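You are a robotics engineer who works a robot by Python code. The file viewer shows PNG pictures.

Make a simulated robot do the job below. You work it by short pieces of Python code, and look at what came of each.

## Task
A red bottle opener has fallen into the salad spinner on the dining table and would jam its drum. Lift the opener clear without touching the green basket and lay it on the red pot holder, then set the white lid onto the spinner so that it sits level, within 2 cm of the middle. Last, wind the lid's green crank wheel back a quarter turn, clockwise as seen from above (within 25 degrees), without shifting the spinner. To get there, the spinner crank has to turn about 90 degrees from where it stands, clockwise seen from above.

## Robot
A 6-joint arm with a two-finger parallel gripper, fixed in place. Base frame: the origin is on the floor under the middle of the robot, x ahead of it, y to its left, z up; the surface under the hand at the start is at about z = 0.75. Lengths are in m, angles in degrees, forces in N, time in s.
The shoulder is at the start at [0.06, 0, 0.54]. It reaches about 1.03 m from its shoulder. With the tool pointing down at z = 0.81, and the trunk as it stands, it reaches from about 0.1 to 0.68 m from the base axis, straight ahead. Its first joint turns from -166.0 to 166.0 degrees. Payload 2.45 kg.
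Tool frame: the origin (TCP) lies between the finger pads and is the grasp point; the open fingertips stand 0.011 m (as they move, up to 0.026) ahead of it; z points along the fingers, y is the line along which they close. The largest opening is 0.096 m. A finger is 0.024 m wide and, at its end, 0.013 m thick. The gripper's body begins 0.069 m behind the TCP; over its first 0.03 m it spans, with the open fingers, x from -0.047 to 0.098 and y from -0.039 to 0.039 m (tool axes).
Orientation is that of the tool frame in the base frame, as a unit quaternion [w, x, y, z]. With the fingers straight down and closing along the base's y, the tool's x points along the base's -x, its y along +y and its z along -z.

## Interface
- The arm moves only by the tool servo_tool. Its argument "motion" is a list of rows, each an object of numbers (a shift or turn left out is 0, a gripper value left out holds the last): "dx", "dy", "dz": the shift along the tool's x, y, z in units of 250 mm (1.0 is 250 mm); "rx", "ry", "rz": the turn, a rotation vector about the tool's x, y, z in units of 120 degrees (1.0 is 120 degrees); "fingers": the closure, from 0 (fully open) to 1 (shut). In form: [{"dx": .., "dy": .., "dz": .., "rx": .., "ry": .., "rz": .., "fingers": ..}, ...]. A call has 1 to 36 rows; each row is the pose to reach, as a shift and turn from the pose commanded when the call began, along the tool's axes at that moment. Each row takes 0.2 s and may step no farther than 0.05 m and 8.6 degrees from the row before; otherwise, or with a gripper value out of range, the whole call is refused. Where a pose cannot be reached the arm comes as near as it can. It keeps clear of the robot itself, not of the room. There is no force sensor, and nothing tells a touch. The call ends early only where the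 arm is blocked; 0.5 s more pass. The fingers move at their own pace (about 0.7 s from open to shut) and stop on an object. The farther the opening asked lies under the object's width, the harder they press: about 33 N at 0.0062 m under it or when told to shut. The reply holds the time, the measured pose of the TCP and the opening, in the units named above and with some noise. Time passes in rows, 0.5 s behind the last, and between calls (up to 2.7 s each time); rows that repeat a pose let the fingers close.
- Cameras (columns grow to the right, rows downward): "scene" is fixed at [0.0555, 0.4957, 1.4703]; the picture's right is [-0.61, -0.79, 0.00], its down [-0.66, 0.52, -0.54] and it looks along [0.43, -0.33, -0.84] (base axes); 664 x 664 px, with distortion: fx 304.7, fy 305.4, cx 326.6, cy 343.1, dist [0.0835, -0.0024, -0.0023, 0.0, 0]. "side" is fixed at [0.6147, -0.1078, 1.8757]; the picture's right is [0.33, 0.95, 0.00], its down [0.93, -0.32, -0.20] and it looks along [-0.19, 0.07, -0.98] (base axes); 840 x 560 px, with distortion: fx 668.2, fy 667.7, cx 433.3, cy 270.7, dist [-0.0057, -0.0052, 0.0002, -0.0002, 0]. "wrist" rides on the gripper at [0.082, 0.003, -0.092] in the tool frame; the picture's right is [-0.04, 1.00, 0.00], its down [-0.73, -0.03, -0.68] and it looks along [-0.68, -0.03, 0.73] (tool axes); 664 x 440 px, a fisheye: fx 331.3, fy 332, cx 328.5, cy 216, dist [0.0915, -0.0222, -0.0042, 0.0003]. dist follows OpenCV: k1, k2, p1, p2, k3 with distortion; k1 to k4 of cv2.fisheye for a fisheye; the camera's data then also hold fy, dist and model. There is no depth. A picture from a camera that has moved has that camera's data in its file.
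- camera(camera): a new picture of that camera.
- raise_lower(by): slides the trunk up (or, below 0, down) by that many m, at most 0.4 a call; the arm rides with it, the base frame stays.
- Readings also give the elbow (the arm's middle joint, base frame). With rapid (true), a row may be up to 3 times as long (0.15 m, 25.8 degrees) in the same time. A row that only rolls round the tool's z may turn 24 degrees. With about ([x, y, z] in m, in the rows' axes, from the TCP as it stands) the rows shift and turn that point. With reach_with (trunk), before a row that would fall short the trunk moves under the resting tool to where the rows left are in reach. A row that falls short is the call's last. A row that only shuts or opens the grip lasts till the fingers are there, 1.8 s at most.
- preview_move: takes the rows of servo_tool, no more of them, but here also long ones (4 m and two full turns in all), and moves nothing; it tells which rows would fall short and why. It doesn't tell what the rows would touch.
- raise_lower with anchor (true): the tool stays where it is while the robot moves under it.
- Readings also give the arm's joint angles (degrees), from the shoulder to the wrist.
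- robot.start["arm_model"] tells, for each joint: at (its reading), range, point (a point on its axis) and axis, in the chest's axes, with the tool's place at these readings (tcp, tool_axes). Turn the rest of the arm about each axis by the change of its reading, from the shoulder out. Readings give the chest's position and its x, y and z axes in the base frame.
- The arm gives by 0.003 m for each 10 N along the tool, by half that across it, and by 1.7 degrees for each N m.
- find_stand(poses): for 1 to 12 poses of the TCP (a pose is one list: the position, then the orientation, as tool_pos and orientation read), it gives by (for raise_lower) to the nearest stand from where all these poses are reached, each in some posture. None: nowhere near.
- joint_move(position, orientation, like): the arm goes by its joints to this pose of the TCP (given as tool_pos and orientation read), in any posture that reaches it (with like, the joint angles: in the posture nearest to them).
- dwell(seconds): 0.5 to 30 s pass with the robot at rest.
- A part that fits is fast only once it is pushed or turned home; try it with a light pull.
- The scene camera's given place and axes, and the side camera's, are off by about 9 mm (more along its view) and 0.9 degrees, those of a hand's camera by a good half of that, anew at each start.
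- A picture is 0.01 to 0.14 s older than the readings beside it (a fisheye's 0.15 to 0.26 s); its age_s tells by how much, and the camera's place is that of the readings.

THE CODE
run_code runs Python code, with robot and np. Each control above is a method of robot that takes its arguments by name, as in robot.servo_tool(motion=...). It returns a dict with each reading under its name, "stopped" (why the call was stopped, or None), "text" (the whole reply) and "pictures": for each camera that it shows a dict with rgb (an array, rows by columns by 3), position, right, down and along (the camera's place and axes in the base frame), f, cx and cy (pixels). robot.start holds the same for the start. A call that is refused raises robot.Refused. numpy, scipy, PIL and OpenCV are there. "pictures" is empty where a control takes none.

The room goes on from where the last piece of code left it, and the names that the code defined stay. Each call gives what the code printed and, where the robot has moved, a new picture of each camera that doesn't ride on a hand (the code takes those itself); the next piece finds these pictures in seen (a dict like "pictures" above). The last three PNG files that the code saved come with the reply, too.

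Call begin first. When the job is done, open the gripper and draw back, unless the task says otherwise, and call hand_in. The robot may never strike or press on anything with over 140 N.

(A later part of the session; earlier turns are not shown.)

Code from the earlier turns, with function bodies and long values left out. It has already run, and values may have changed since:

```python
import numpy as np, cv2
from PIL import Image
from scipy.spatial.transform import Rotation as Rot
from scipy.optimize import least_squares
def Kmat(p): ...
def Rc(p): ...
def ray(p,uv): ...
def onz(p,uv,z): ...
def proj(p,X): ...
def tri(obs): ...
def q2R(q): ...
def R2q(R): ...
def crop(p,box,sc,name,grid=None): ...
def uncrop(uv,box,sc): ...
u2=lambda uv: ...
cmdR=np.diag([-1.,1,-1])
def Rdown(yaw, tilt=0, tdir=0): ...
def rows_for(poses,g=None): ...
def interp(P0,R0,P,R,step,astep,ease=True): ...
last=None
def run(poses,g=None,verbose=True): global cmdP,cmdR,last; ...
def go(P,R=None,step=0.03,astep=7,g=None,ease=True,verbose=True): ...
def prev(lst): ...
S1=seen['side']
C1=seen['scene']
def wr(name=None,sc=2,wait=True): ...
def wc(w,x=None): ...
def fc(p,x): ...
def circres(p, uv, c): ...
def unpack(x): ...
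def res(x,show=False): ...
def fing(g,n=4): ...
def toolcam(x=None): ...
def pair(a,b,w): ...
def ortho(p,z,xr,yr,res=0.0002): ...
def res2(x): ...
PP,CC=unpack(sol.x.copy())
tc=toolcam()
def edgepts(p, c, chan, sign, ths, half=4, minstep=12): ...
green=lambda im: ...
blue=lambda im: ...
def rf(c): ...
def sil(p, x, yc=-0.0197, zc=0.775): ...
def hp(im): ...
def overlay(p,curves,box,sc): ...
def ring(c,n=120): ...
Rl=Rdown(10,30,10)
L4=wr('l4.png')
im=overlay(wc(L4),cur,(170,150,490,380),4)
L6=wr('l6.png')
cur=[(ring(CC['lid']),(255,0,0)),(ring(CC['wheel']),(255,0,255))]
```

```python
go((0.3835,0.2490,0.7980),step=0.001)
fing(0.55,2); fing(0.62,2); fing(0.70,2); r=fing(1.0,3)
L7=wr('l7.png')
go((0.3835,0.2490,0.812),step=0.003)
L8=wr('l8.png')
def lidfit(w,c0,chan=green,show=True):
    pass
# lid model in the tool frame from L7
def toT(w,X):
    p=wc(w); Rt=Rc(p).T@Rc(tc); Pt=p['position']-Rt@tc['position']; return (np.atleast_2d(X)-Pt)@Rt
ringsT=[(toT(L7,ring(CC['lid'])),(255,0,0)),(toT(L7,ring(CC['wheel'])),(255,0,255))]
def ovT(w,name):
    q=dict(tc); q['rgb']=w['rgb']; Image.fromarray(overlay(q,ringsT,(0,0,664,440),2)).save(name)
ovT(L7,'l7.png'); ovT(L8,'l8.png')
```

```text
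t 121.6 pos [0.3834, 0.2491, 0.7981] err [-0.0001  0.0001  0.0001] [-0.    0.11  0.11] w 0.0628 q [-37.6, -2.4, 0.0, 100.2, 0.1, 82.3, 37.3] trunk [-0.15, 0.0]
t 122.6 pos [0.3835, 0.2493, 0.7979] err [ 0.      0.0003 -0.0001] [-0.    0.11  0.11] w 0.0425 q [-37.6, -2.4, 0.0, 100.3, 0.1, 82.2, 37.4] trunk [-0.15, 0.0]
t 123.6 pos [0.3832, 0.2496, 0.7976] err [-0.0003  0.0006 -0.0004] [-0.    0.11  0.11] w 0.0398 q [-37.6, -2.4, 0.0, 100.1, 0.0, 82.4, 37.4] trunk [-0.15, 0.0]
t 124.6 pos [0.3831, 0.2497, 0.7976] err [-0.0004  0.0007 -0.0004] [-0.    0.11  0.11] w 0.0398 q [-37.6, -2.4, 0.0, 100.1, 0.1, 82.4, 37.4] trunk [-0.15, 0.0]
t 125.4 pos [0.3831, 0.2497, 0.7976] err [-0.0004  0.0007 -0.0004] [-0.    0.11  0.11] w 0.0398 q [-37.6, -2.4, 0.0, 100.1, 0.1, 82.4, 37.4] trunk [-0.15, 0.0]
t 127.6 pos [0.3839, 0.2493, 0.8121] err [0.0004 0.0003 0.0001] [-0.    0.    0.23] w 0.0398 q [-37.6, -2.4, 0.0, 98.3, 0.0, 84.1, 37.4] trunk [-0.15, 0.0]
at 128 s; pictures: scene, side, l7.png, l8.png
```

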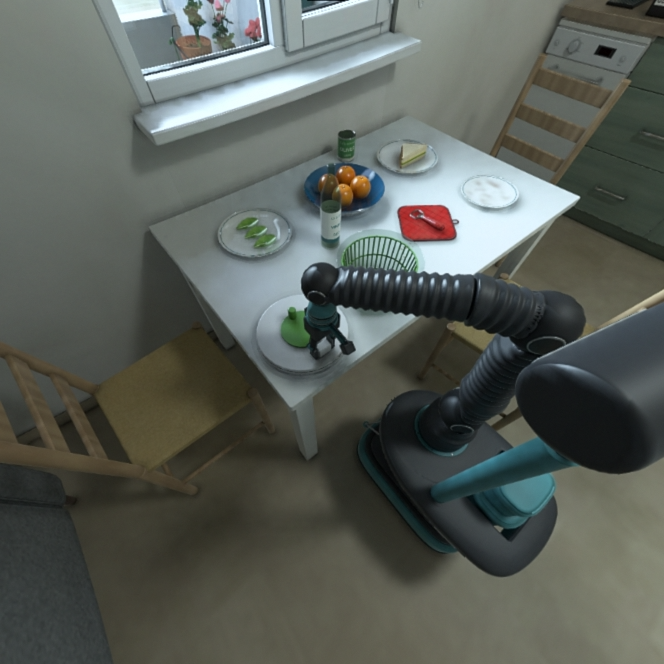

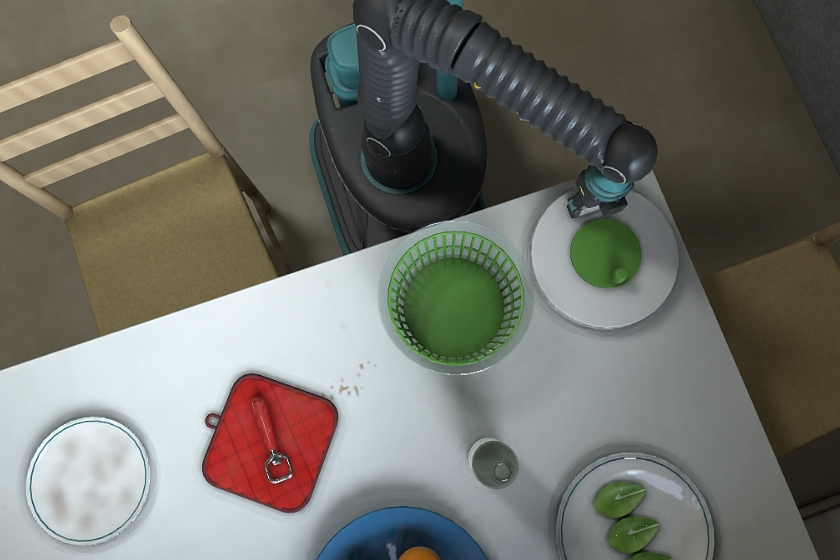

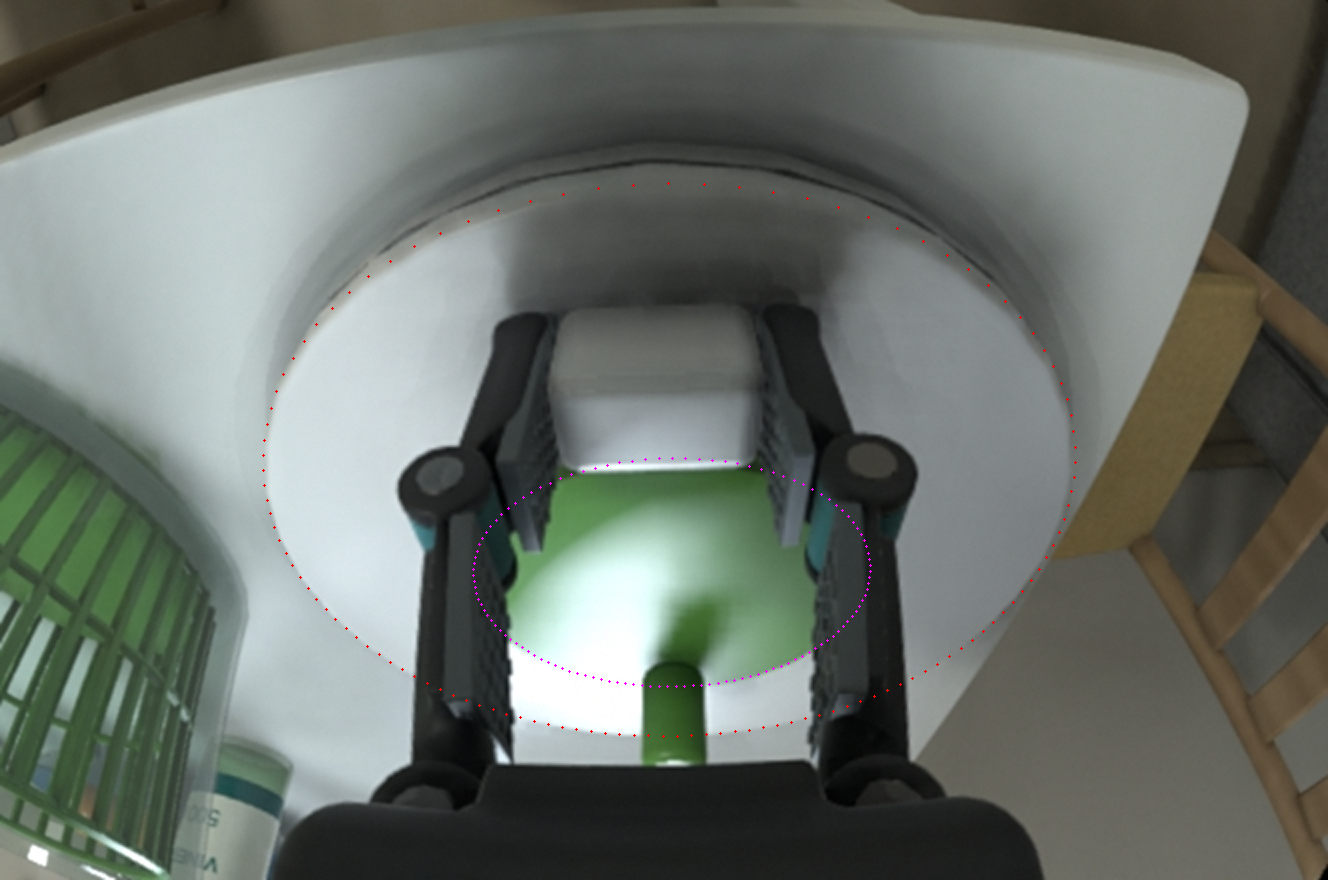

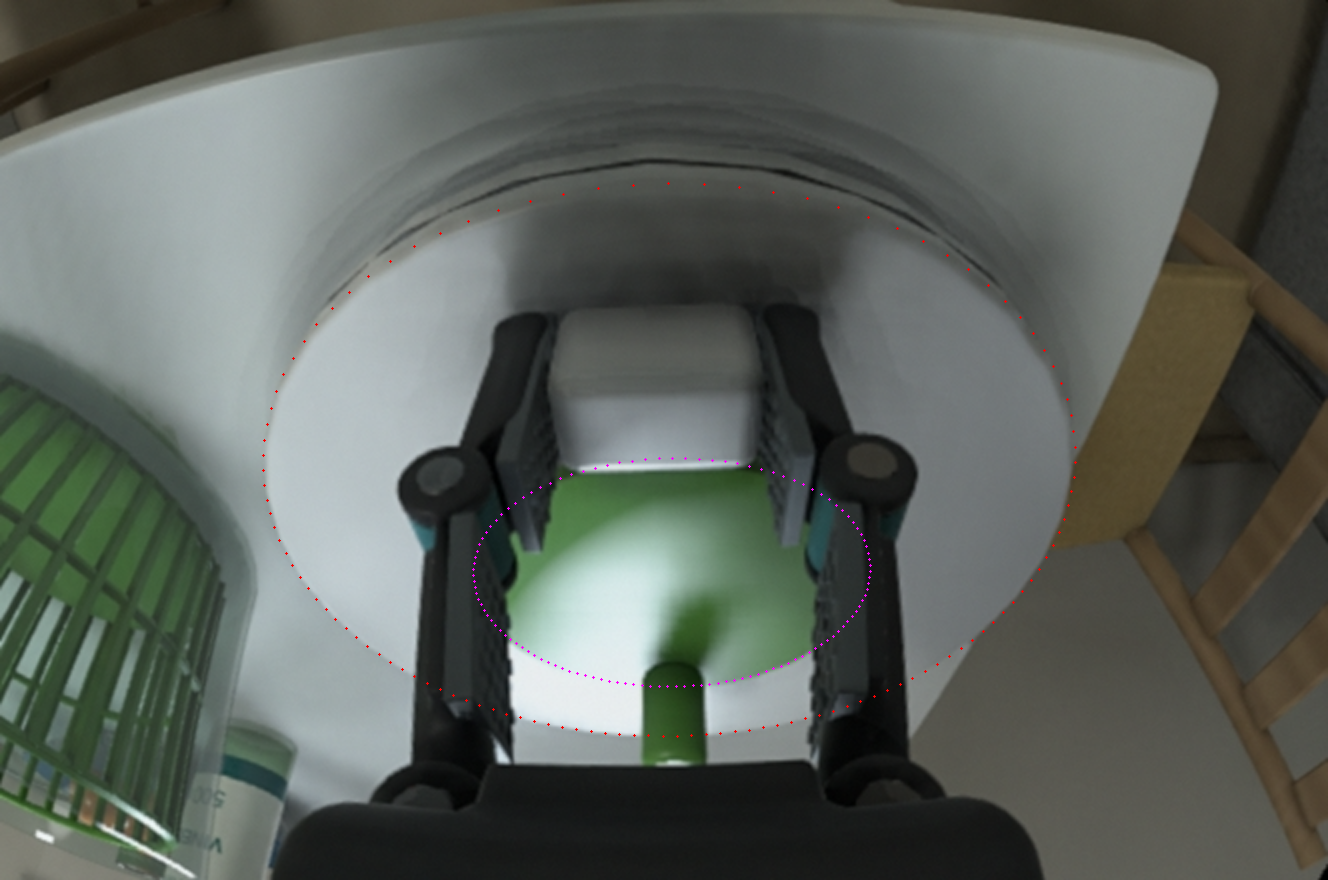

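```python
go((0.3835,0.2490,0.953),step=0.015)
L9=wr(); 
go((0.3832,-0.0203,0.953),step=0.02)
go((0.3832,-0.0203,0.937),step=0.005)
L10=wr(); ovT(L10,'l10.png')
cur=[(ring(CC['bowl']),(0,0,255)),(ring(CC['brim']),(255,255,0)),(ring([.47,-.0197,.7634,.0847]),(255,0,0))]
Image.fromarray(overlay(wc(L10),cur,(100,0,560,260),3)).save('o.png')
print(L10['mP'],L7['mP'],L8['mP'])
```

```text
t 131.4 pos [0.3846, 0.2492, 0.9524] err [ 0.0011  0.0002 -0.0006] [-0.    0.    0.23] w 0.0398 q [-37.5, 1.4, 0.0, 72.6, 0.0, 105.9, 37.3] trunk [-0.15, 0.0]
t 136.3 pos [0.3833, -0.0199, 0.9527] err [ 0.0001  0.0004 -0.0003] [0.11 0.   0.23] w 0.0398 q [3.7, -10.3, 0.0, 84.5, 0.1, 105.7, -3.8] trunk [-0.15, 0.0]
t 137.6 pos [0.3831, -0.0209, 0.9368] err [-0.0001 -0.0006 -0.0002] [-0.    0.    0.23] w 0.0398 q [3.7, -11.1, 0.0, 87.8, 0.1, 103.3, -3.9] trunk [-0.15, 0.0]
[ 0.3832 -0.0209  0.937 ] [0.3831 0.2497 0.7976] [0.3839 0.2494 0.812 ]
at 138 s; pictures: scene, side, l10.png, o.png
```

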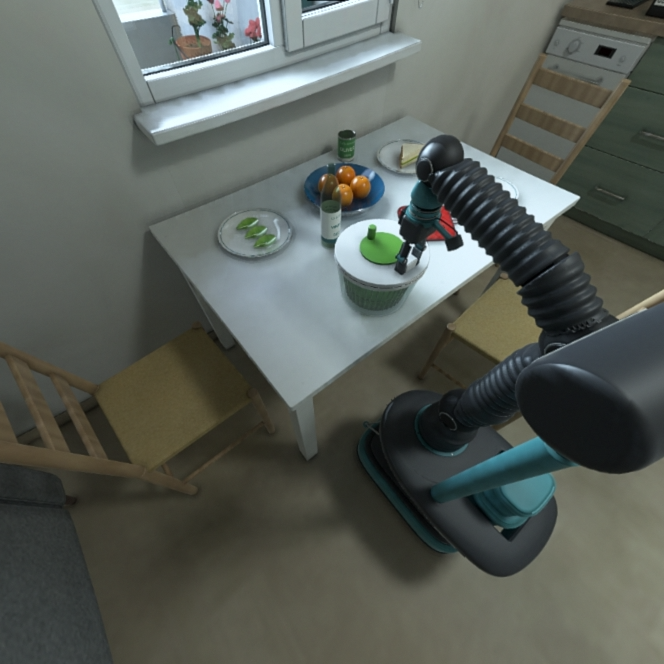

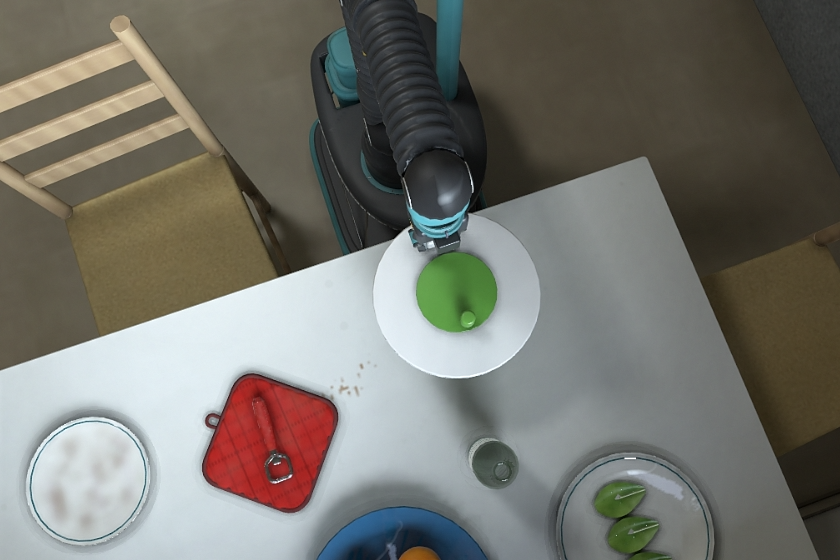

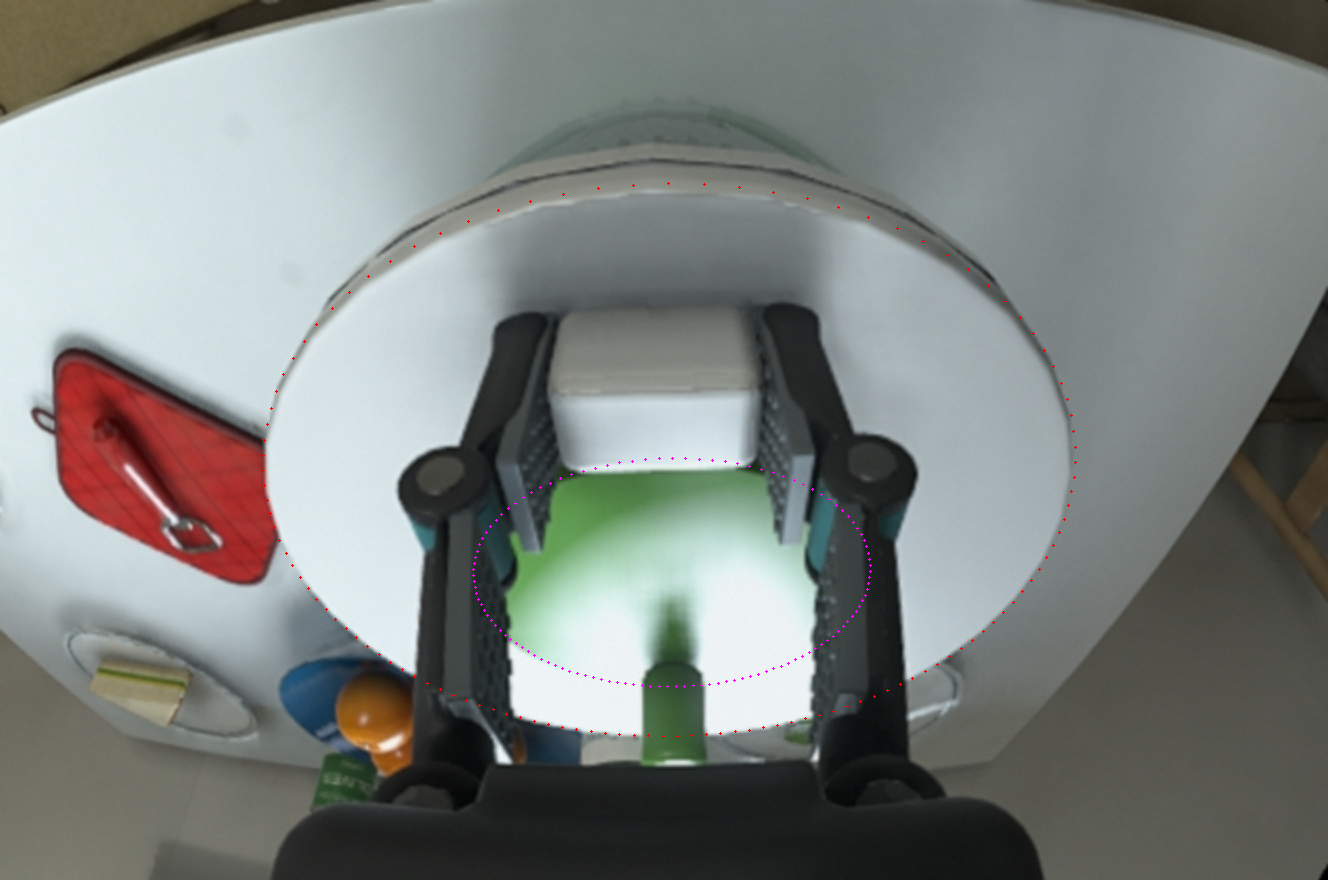

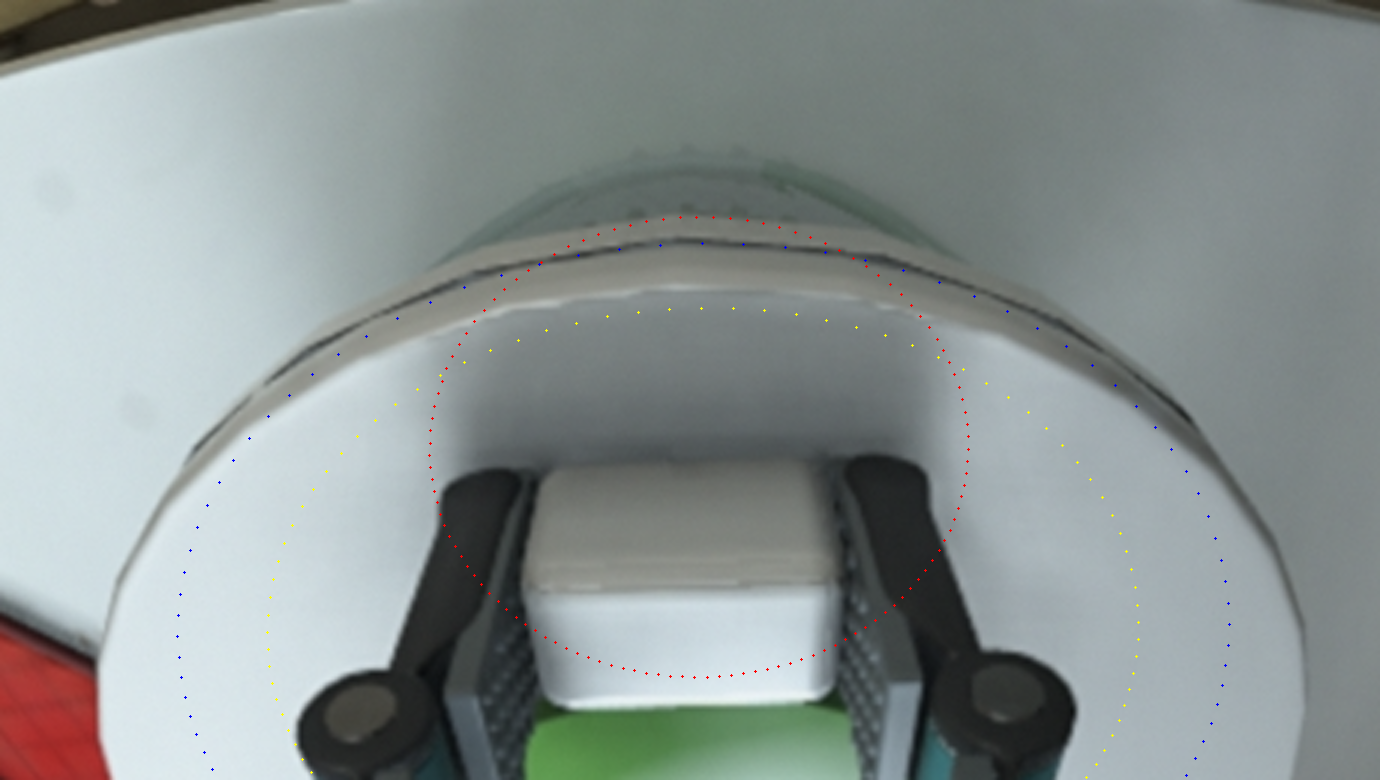

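```python
S2=seen['side']
gray=lambda im: im.mean(2)
def fitc(p,c0,chan,sign,half=4,minstep=12,it=3,free=(0,1,3)):
    c=np.array(c0,float)
    for k in range(it):
        e=np.array([a for a,b in edgepts(p,c,chan,sign,np.radians(np.arange(0,360,2.)),half=half,minstep=minstep)])
        def f(v):
            cc=c.copy(); cc[list(free)]=v; return circres(p,e,cc)
        s=least_squares(f,c[list(free)],loss='cauchy',f_scale=.4,x_scale=.001); c[list(free)]=s.x
    return c,len(e),np.median(abs(s.fun)).round(2)
c0=onz(S1,(455.5,298.5),0.866); print(c0)
print('basket rim outer',fitc(S1,[c0[0],c0[1],0.866,0.105],green,1,half=2.5))
c1=onz(S2,(456.5,292),0.9163)
print('wheel now',fitc(S2,[c1[0],c1[1],0.9163,0.06],green,1))
print('lid now',fitc(S2,[c1[0],c1[1],0.9095,0.124],gray,1,half=3))
c2=onz(S1,(604,254.5),0.7769)
print('wheel before',fitc(S1,[c2[0],c2[1],0.7769,0.06],green,1))
```

```text
[ 0.4675 -0.0213  0.866 ]
basket rim outer (array([ 0.4648, -0.0205,  0.866 ,  0.1047]), 180, np.float64(0.11))
wheel now (array([ 0.4653, -0.0212,  0.9163,  0.059 ]), 180, np.float64(0.09))
lid now (array([ 0.4671, -0.0215,  0.9095,  0.1226]), 167, np.float64(0.24))
wheel before (array([0.4641, 0.2481, 0.7769, 0.0594]), 180, np.float64(0.1))
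at 138 s; pictures: none, as the robot has not moved
```

```python
def lidshift(w,ref):
    # shift in px of knob and far edge patches relative to reference
    out=[]
    for (x0,y0,x1,y1) in [(312,322,362,380),(270,356,318,376),(280,68,380,104)]:
        a=cv2.cvtColor(ref['rgb'],cv2.COLOR_RGB2GRAY).astype(np.float32)[y0:y1,x0:x1]; b=cv2.cvtColor(w['rgb'],cv2.COLOR_RGB2GRAY).astype(np.float32)[y0:y1,x0:x1]
        M=np.eye(2,3,dtype=np.float32)
        try:
            _,M=cv2.findTransformECC(a,b,M,cv2.MOTION_TRANSLATION); out.append(M[:,2].round(2).tolist())
        except Exception as e: out.append(None)
    return out
for z in (0.930,0.926,0.922,0.9195):
    go((0.3830,-0.0199,z),step=0.002)
    w=wr(); sh=lidshift(w,L10); print(z,w['mP'],sh)
    if sh[0] is None or abs(sh[0][1])>1.0: break
ovT(w,'l11.png')
```

```text
t 139.4 pos [0.383, -0.0208, 0.9296] err [ 0.     -0.0009 -0.0004] [0.11 0.   0.23] w 0.0398 q [3.6, -11.4, 0.0, 89.1, 0.1, 102.3, -3.8] trunk [-0.15, 0.0]
0.93 [ 0.3829 -0.0208  0.9298] [[0.009999999776482582, -0.019999999552965164], [-0.5099999904632568, 0.03999999910593033], [-0.11999999731779099, 0.0]]
t 141.0 pos [0.3828, -0.0206, 0.9254] err [-0.0002 -0.0007 -0.0006] [-0.    0.    0.23] w 0.0398 q [3.6, -11.6, 0.0, 90.0, 0.1, 101.6, -3.8] trunk [-0.15, 0.0]
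0.926 [ 0.3828 -0.0206  0.9254] [[0.0, 0.029999999329447746], [-0.5400000214576721, -0.03999999910593033], [-0.10999999940395355, 0.019999999552965164]]
t 142.7 pos [0.3835, -0.0202, 0.9207] err [ 0.0005 -0.0003 -0.0013] [-0.    0.    0.23] w 0.0398 q [3.6, -11.8, 0.0, 90.8, 0.1, 101.0, -3.8] trunk [-0.15, 0.0]
0.922 [ 0.3834 -0.0202  0.9208] [[-0.0, 0.05000000074505806], [-0.2199999988079071, -0.10999999940395355], [-0.12999999523162842, -0.0]]
t 143.7 pos [0.3828, -0.0189, 0.9194] err [-0.0002  0.001  -0.0001] [-0.    0.    0.23] w 0.0398 q [3.5, -11.8, 0.0, 91.2, 0.0, 100.7, -3.7] trunk [-0.15, 0.0]
0.9195 [ 0.3828 -0.0189  0.9194] [[-0.009999999776482582, 0.009999999776482582], [0.07999999821186066, -0.05999999865889549], [-0.05999999865889549, 0.009999999776482582]]
at 144 s; pictures: scene, side, l11.png
```

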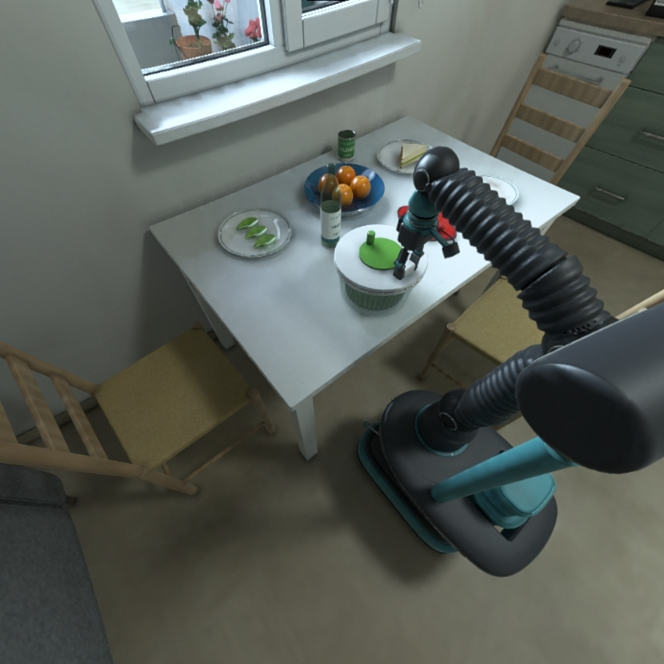

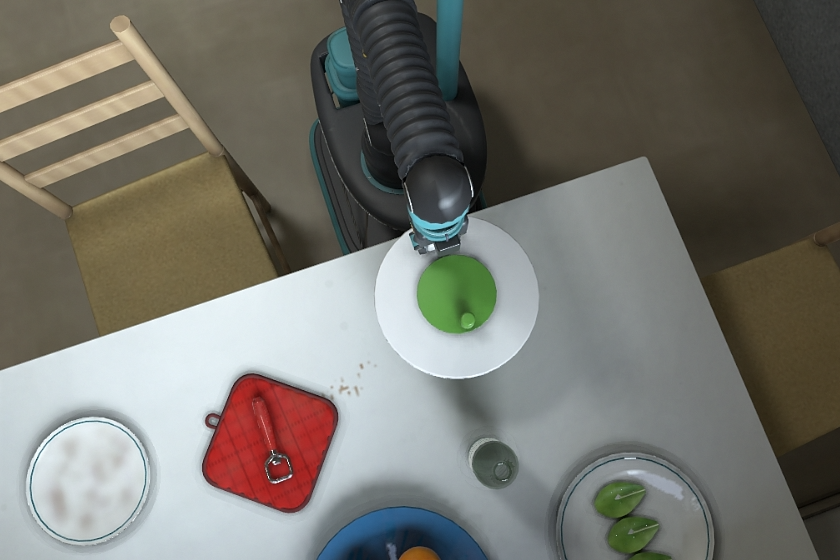

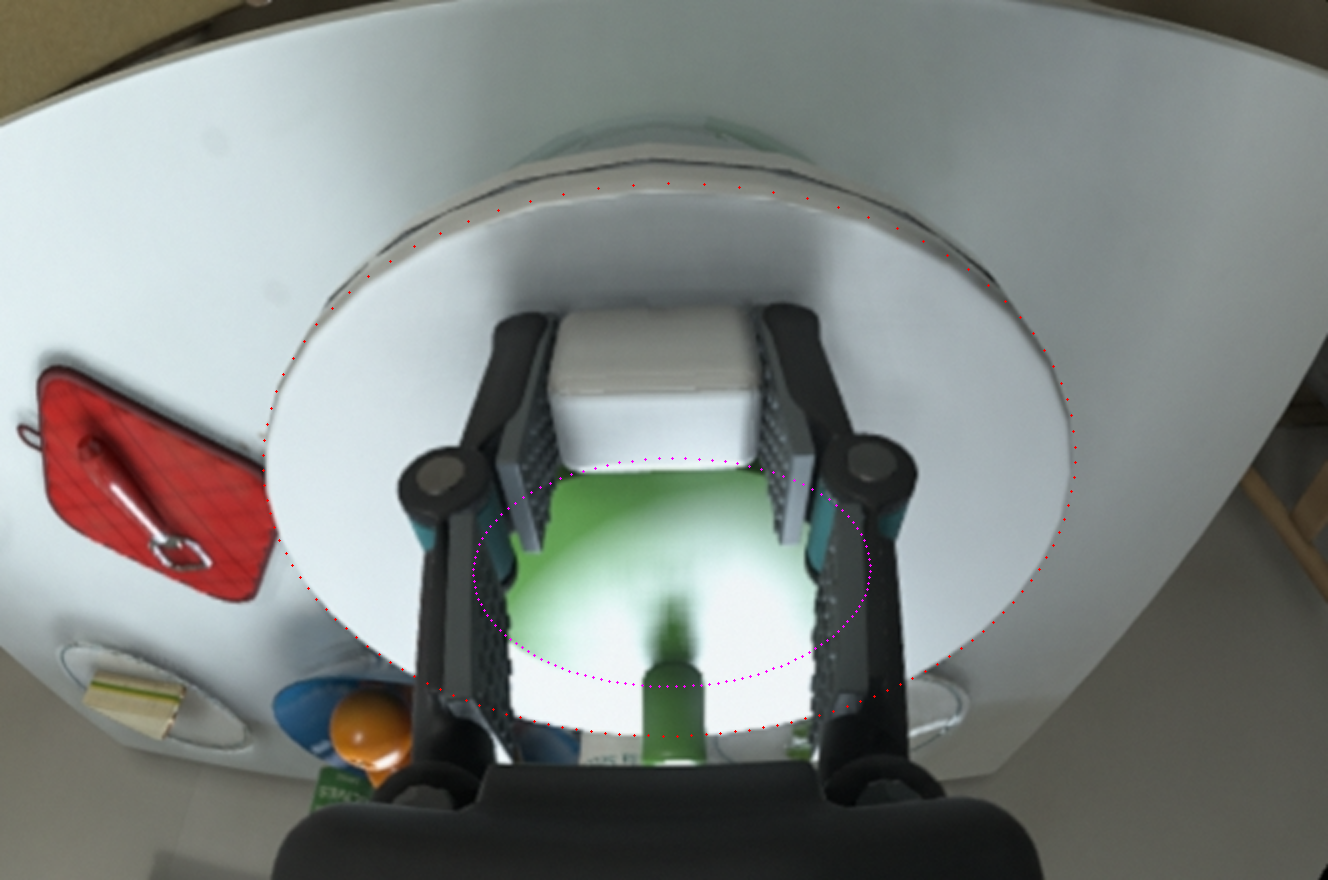

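```python
for z in (0.918,0.9168,0.9156):
    go((0.3830,-0.0201,z),step=0.001)
    w=wr(); sh=lidshift(w,L10); print(z,w['mP'],np.degrees(Rot.from_matrix(w['mR']@cmdR.T).as_rotvec()).round(2),np.round(sh[0],2))
    if sh[0] is None or abs(sh[0][1])>0.5: break
ovT(w,'l11.png')
```

```text
t 144.9 pos [0.3827, -0.0188, 0.9192] err [-0.0003  0.0013  0.0012] [-0.    0.    0.23] w 0.0398 q [3.5, -11.8, 0.0, 91.2, 0.0, 100.7, -3.7] trunk [-0.15, 0.0]
0.918 [ 0.3827 -0.0188  0.9193] [-0.    0.    0.23] [-0.01 -0.01]
t 146.0 pos [0.3827, -0.0188, 0.9192] err [-0.0003  0.0013  0.0024] [-0.    0.    0.23] w 0.0398 q [3.5, -11.8, 0.0, 91.2, 0.0, 100.7, -3.7] trunk [-0.15, 0.0]
0.9168 [ 0.3827 -0.0188  0.9192] [-0.    0.    0.23] [-0.01 -0.07]
t 147.1 pos [0.3826, -0.0188, 0.9192] err [-0.0004  0.0013  0.0036] [-0.    0.    0.23] w 0.0398 q [3.5, -11.9, 0.0, 91.2, 0.0, 100.6, -3.7] trunk [-0.15, 0.0]
0.9156 [ 0.3826 -0.0188  0.9192] [-0.    0.    0.23] [-0.02 -0.04]
at 148 s; pictures: scene, side, l11.png
```

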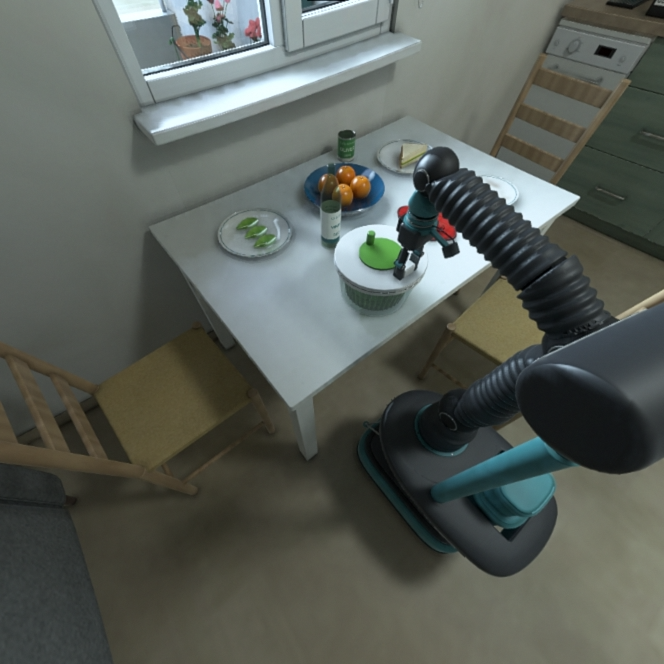

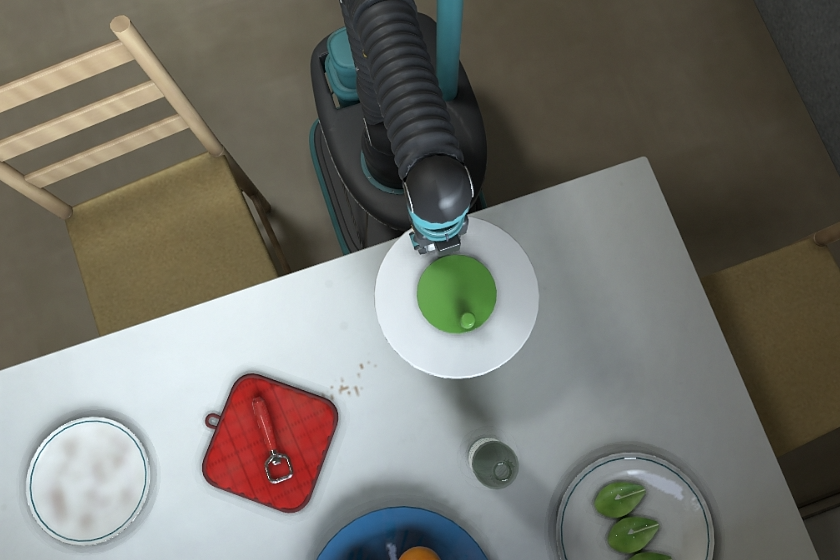

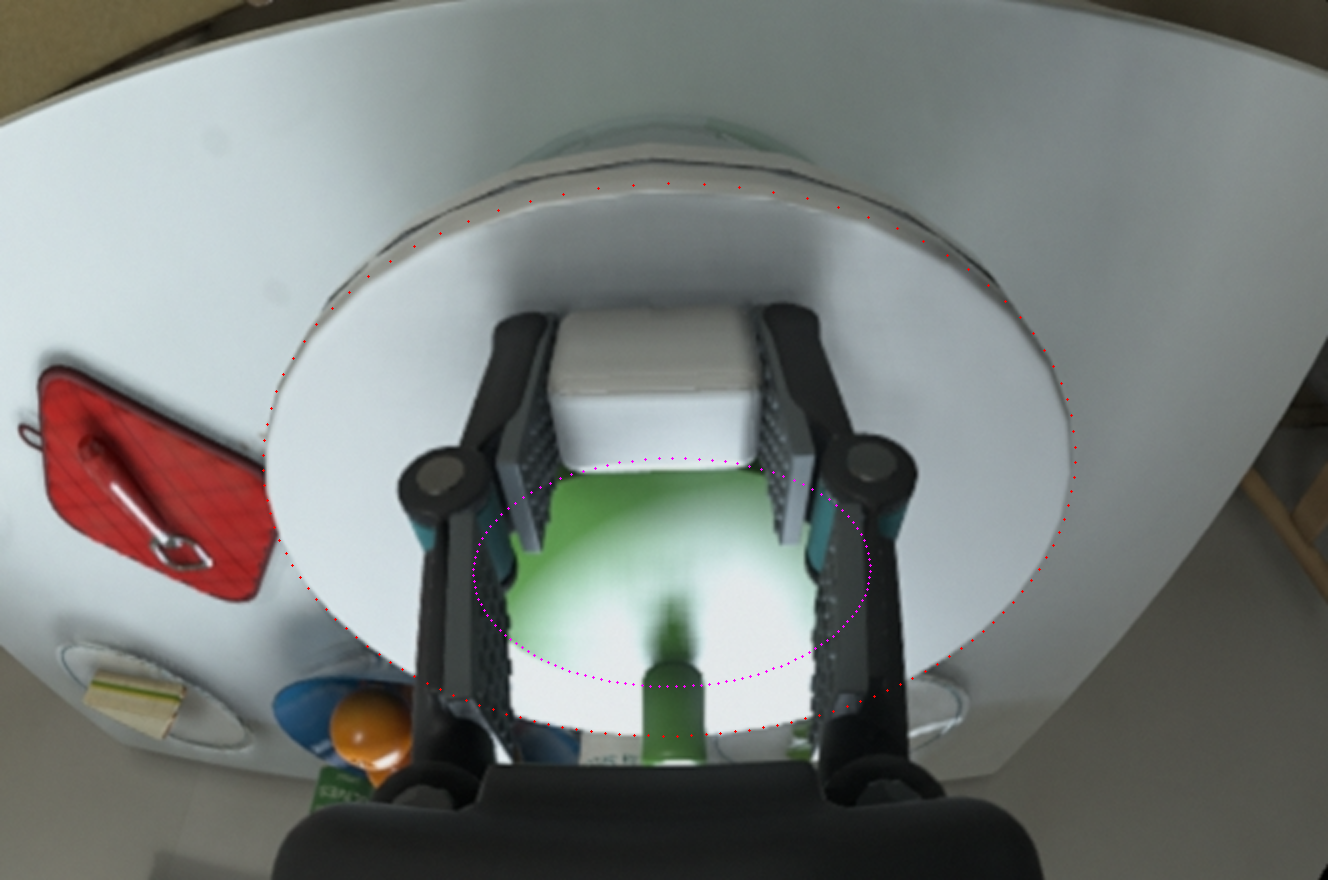

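```python
go((0.3828,-0.0193,0.9188),step=0.002)
fing(0.62,2); fing(0.52,2); fing(0.35,3)
M0=wr()
go((0.3828,-0.0193,0.99),step=0.015); M1=wr('m1.png')
fing(0.0,3)
go((0.46,0.05,0.995),Rdown(-90)); M2=wr('m2.png')
go((0.50,-0.02,0.99),Rdown(-90)); M3=wr('m3.png')
```

```text
t 148.3 pos [0.3827, -0.0188, 0.9193] err [-0.0001  0.0005  0.0005] [-0.    0.    0.23] w 0.0398 q [3.5, -11.9, 0.0, 91.2, 0.0, 100.7, -3.7] trunk [-0.15, 0.0]
t 148.9 pos [0.3826, -0.0187, 0.9198] err [-0.0002  0.0006  0.001 ] [-0.    0.11  0.23] w 0.0398 q [3.5, -11.8, 0.0, 91.0, 0.0, 100.9, -3.7] trunk [-0.15, 0.0]
t 150.1 pos [0.3827, -0.0187, 0.9197] err [-0.0001  0.0006  0.0009] [-0.    0.11  0.23] w 0.0456 q [3.5, -11.8, 0.0, 91.0, -0.1, 100.9, -3.7] trunk [-0.15, 0.0]
t 151.3 pos [0.3827, -0.0186, 0.9197] err [-0.0001  0.0007  0.0009] [-0.11  0.11  0.23] w 0.0623 q [3.4, -11.8, 0.0, 91.0, -0.1, 100.9, -3.7] trunk [-0.15, 0.0]
t 153.7 pos [0.3824, -0.0184, 0.9892] err [-0.0004  0.0009 -0.0008] [-0.11  0.11  0.23] w 0.0627 q [3.3, -8.1, 0.0, 76.6, -0.1, 111.6, -3.5] trunk [-0.15, 0.0]
t 155.5 pos [0.3826, -0.0184, 0.989] err [-0.0002  0.0009 -0.001 ] [-0.11  0.11  0.23] w 0.0957 q [3.3, -8.0, 0.0, 76.4, -0.1, 111.8, -3.5] trunk [-0.15, 0.0]
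t 160.0 pos [0.4604, 0.0498, 0.994] err [ 0.0004 -0.0002 -0.001 ] [-0.  0. -0.] w 0.0957 q [-7.1, 3.6, 0.0, 63.1, 0.0, 113.3, 97.1] trunk [-0.15, 0.0]
t 161.8 pos [0.5005, -0.019, 0.9903] err [0.0005 0.001  0.0003] [0.16 0.   0.16] w 0.0957 q [2.6, 9.2, 0.0, 56.9, 0.1, 113.9, 87.3] trunk [-0.15, 0.0]
at 162 s; pictures: scene, side, m1.png, m2.png, m3.png
```

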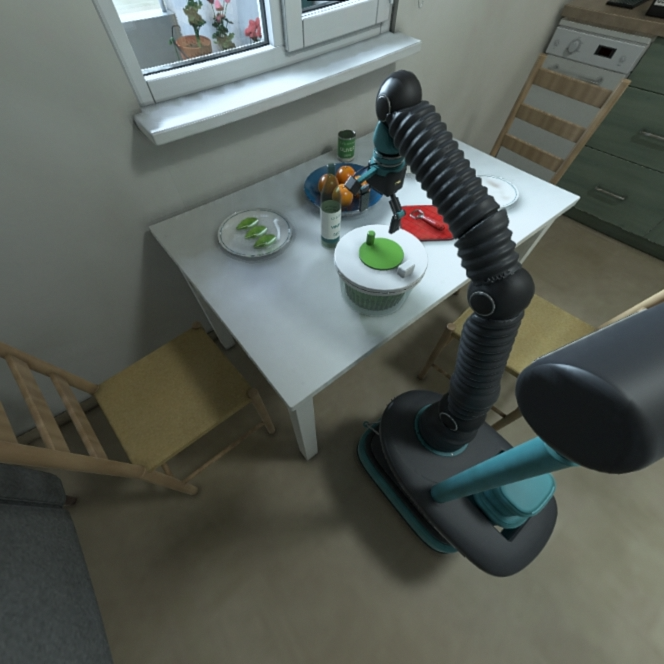

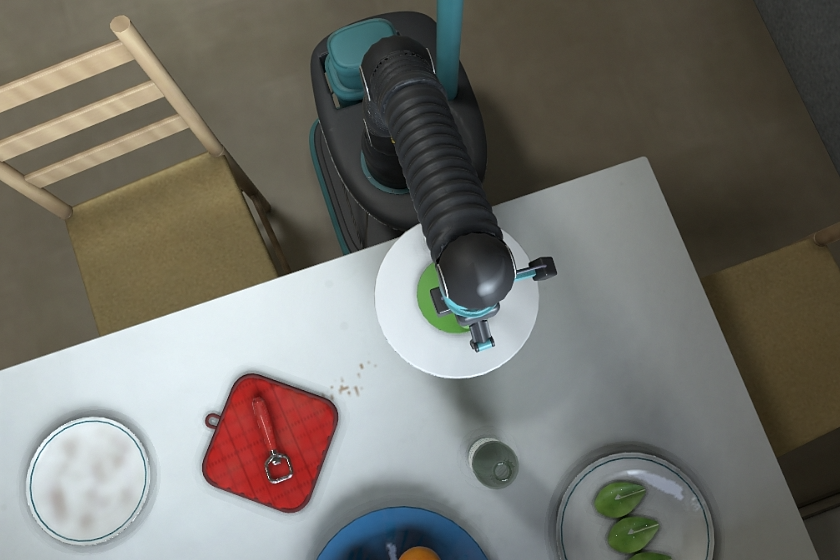

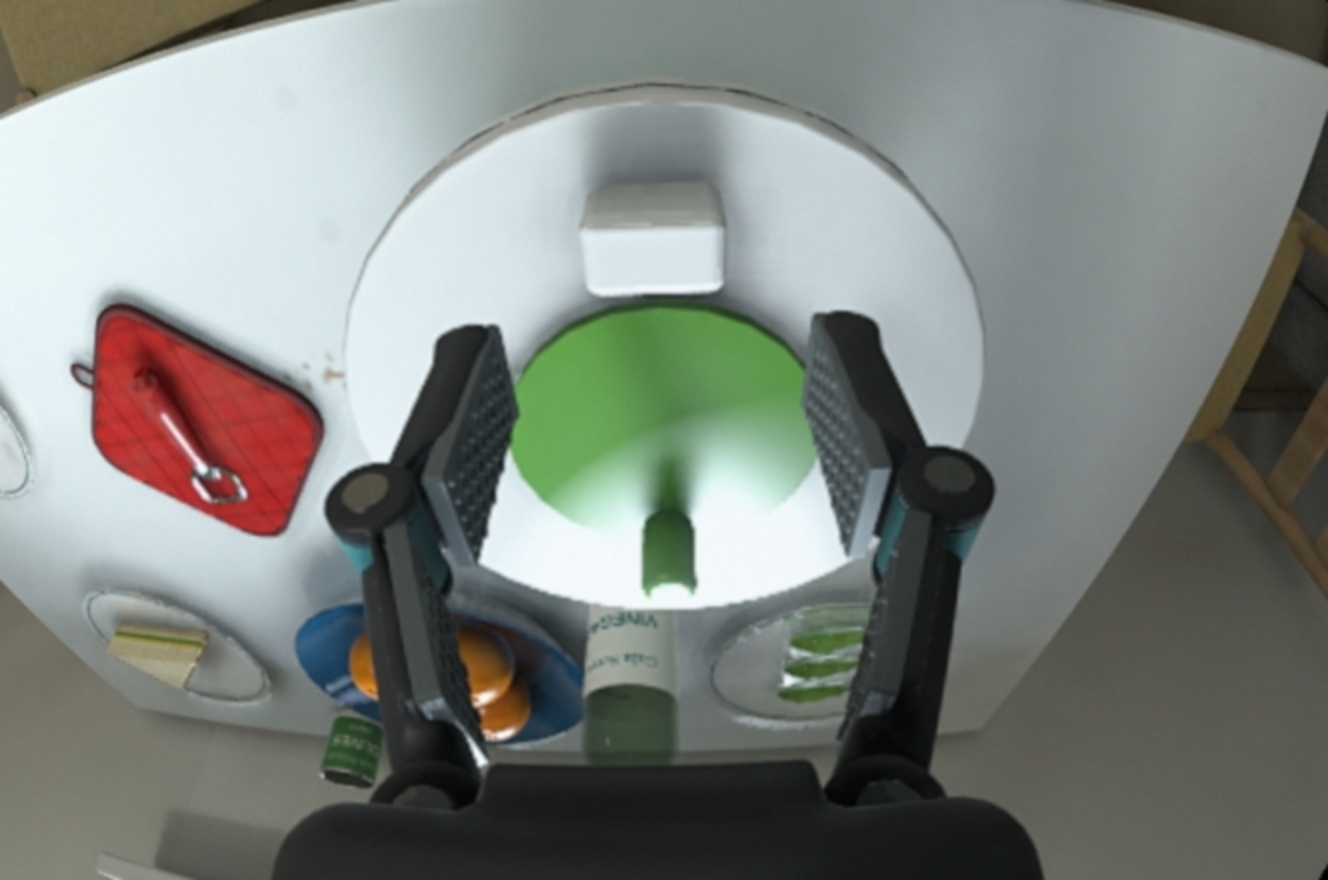

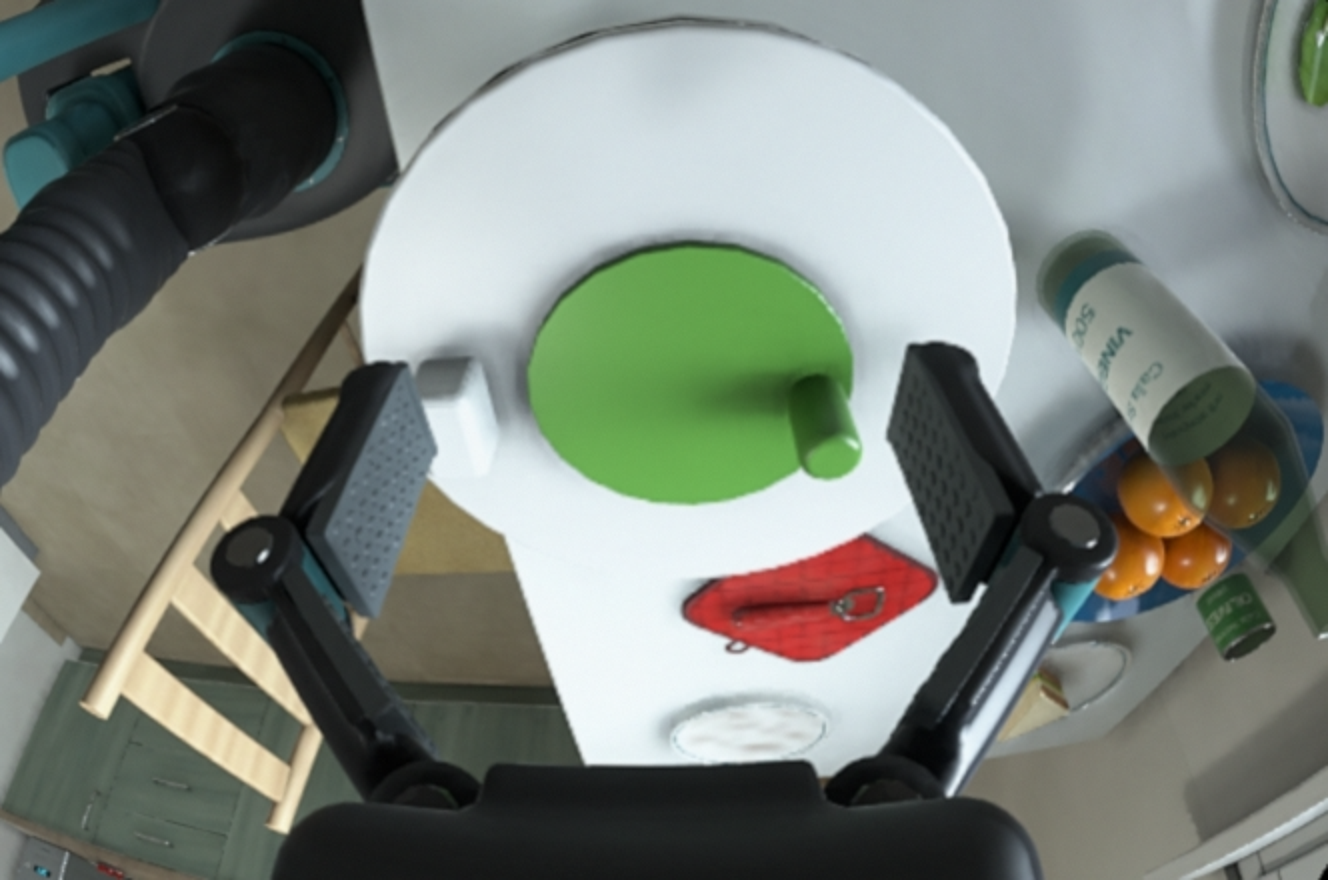

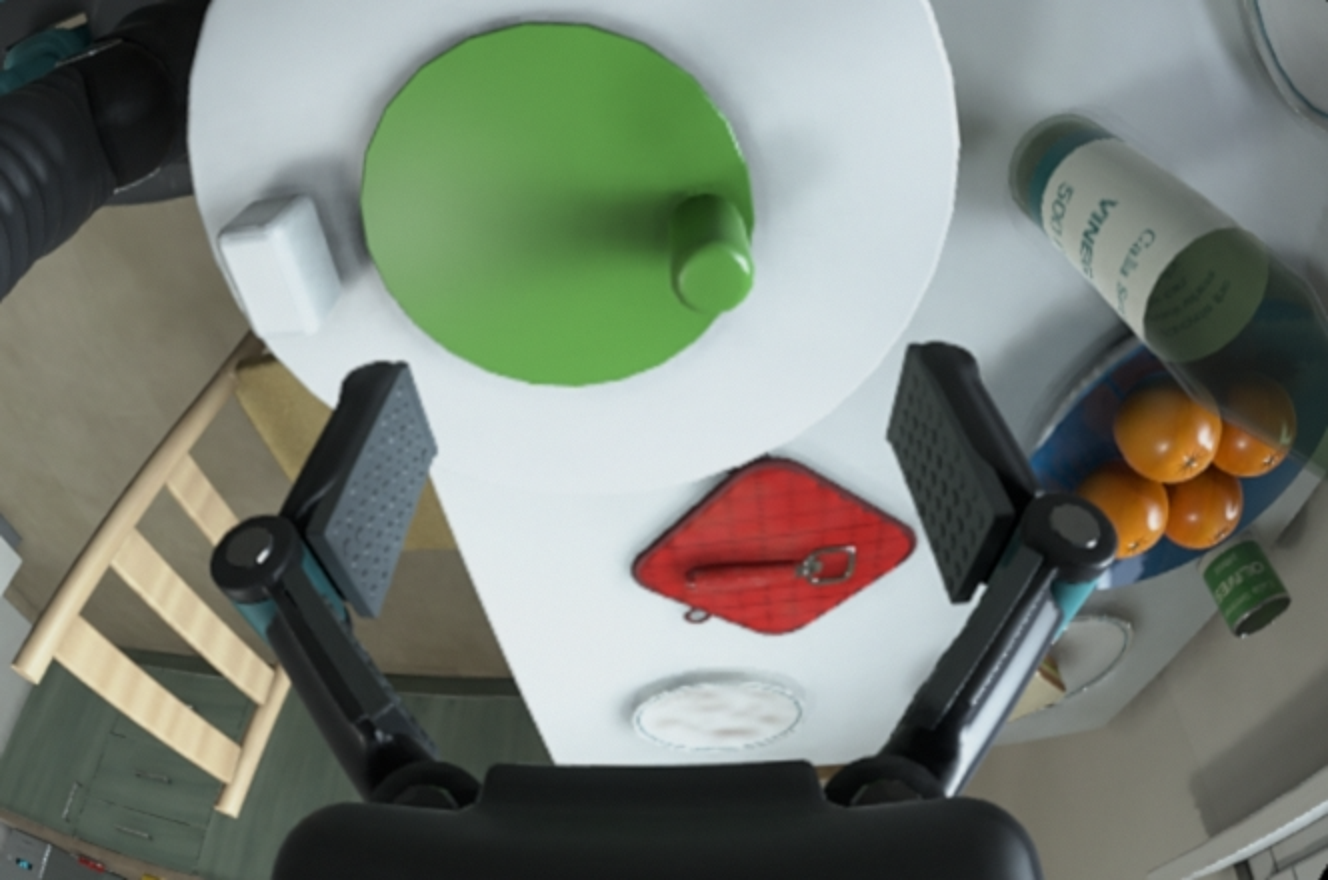

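```python
def ring3(c,n=721):
    th=np.linspace(0,2*np.pi,n); X=np.c_[c[3]*np.cos(th),c[3]*np.sin(th),np.zeros(n)]
    return X@Rot.from_rotvec([c[4],c[5],0]).as_matrix().T+np.array(c[:3])
def cres3(p,uv,c):
    U=proj(p,ring3(c)); out=[]
    for a in uv:
        i=min(np.argmin(((U-a)**2).sum(1)),719); t=U[i+1]-U[i]; t/=np.linalg.norm(t); d=a-U[i]; out.append(t[0]*d[1]-t[1]*d[0])
    return np.array(out)
def wheelfit(views,c0=(0.4697,-0.019,0.8985,0.0594)):
    E=[]
    for w in views:
        p=wc(w); th=np.radians(np.arange(0,360,3.))
        E.append(np.array([a for a,b in edgepts(p,c0,lambda im:-im[...,2],1,th,half=4,minstep=60)]))
    s=least_squares(lambda c: np.concatenate([cres3(wc(w),e,c) for w,e in zip(views,E)]),np.r_[c0,0,0],loss='cauchy',f_scale=.5,x_scale=[.001]*4+[.01]*2)
    print('wheel',s.x[:4],'tilt deg',np.degrees(s.x[4:]).round(2),[len(e) for e in E],np.median(abs(s.fun)).round(2)); return s.x
wf=wheelfit([M1,M2,M3])
K,e=tri([(wc(M1),u2((669,590))),(wc(M2),u2((832,456))),(wc(M3),u2((714,279)))]); print('knob',K,e)
print('knob dia',np.linalg.norm(onz(wc(M3),u2((675,279)),K[2])-onz(wc(M3),u2((753,275)),K[2])))
print('angle',np.degrees(np.arctan2(K[1]-wf[1],K[0]-wf[0])),'r',np.hypot(K[1]-wf[1],K[0]-wf[0]))
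Image.fromarray(overlay(wc(M2),[(ring([wf[0],wf[1],0.8917,.124]),(255,0,0)),(ring(wf[:4]),(255,0,255))],(150,0,550,300),3)).save('o.png')
```

```text
wheel [ 0.4687 -0.0181  0.8982  0.0596] tilt deg [-0.63 -0.83] [20, 70, 83] 0.25
knob [ 0.5148 -0.0186  0.9329] [array([ 0.8, -0.9]), array([0.3, 0.8]), array([0.5, 0.8])]
knob dia 0.019589290885972194
angle -0.6125381287023898 r 0.046120724879905366
at 162 s; pictures: o.png
```

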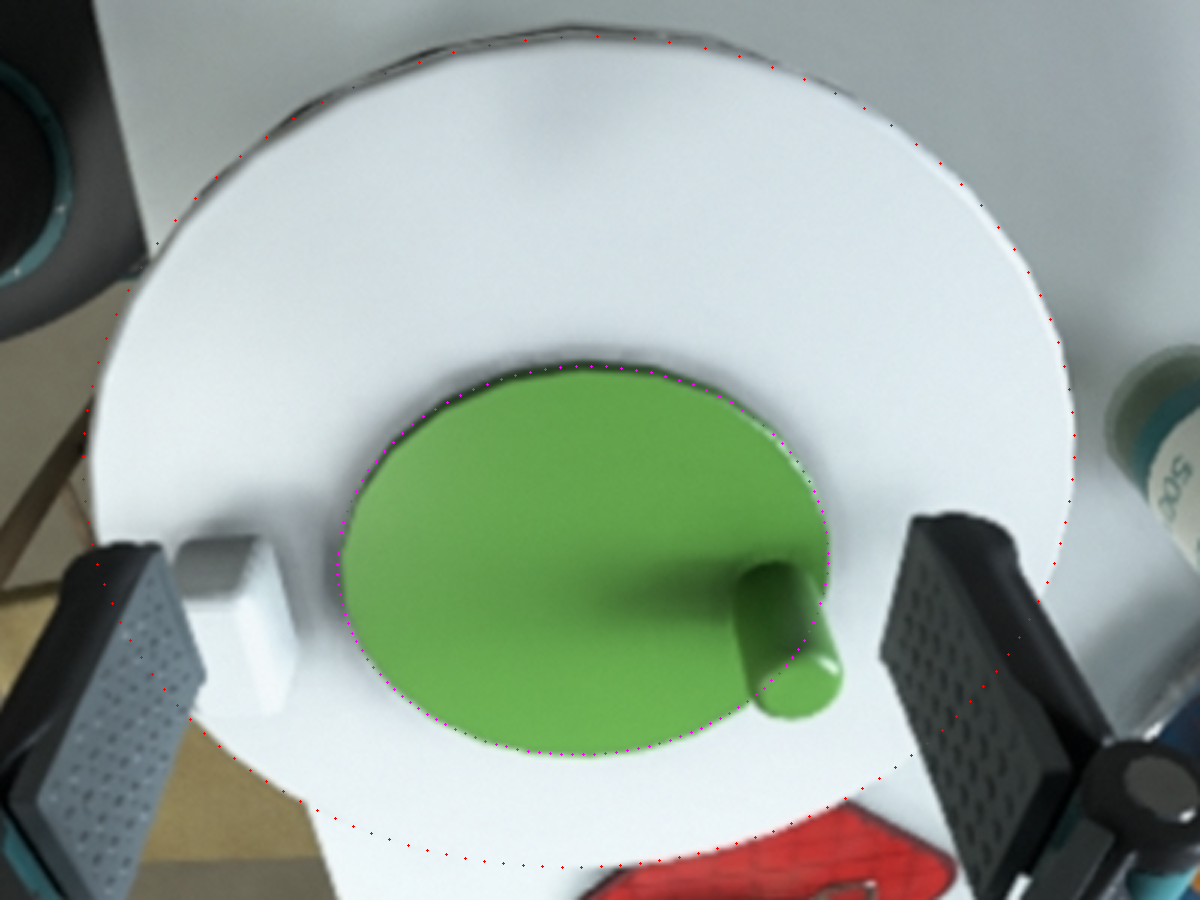

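```python
CW=np.array([0.4695,-0.0187]); RK=0.0452
go((CW[0]+RK,CW[1],0.98),Rdown(0),g=0.55)
go((CW[0]+RK,CW[1],0.932),step=0.008)
N0=wr('n0.png')
fing(0.70,2); r=fing(0.765,3)
N1=wr('n1.png')
```

```text
t 166.5 pos [0.5153, -0.0186, 0.9784] err [ 0.0006  0.0001 -0.0016] [ 0.11 -0.    0.11] w 0.0434 q [2.5, 10.8, 0.0, 56.5, 0.1, 112.8, -2.5] trunk [-0.15, 0.0]
t 168.7 pos [0.5146, -0.0189, 0.9333] err [-0.0001 -0.0002  0.0013] [ 0.11 -0.    0.  ] w 0.0434 q [2.4, 7.3, 0.0, 68.7, 0.1, 104.0, -2.4] trunk [-0.15, 0.0]
t 170.2 pos [0.5147, -0.0187, 0.933] err [0.    0.    0.001] [ 0.11 -0.    0.  ] w 0.0293 q [2.4, 7.3, 0.0, 68.7, 0.1, 104.0, -2.4] trunk [-0.15, 0.0]
t 171.4 pos [0.5148, -0.0187, 0.9329] err [0.0001 0.     0.0009] [ 0.11 -0.    0.  ] w 0.0224 q [2.4, 7.3, 0.0, 68.7, 0.1, 104.0, -2.3] trunk [-0.15, 0.0]
at 172 s; pictures: scene, side, n0.png, n1.png
```

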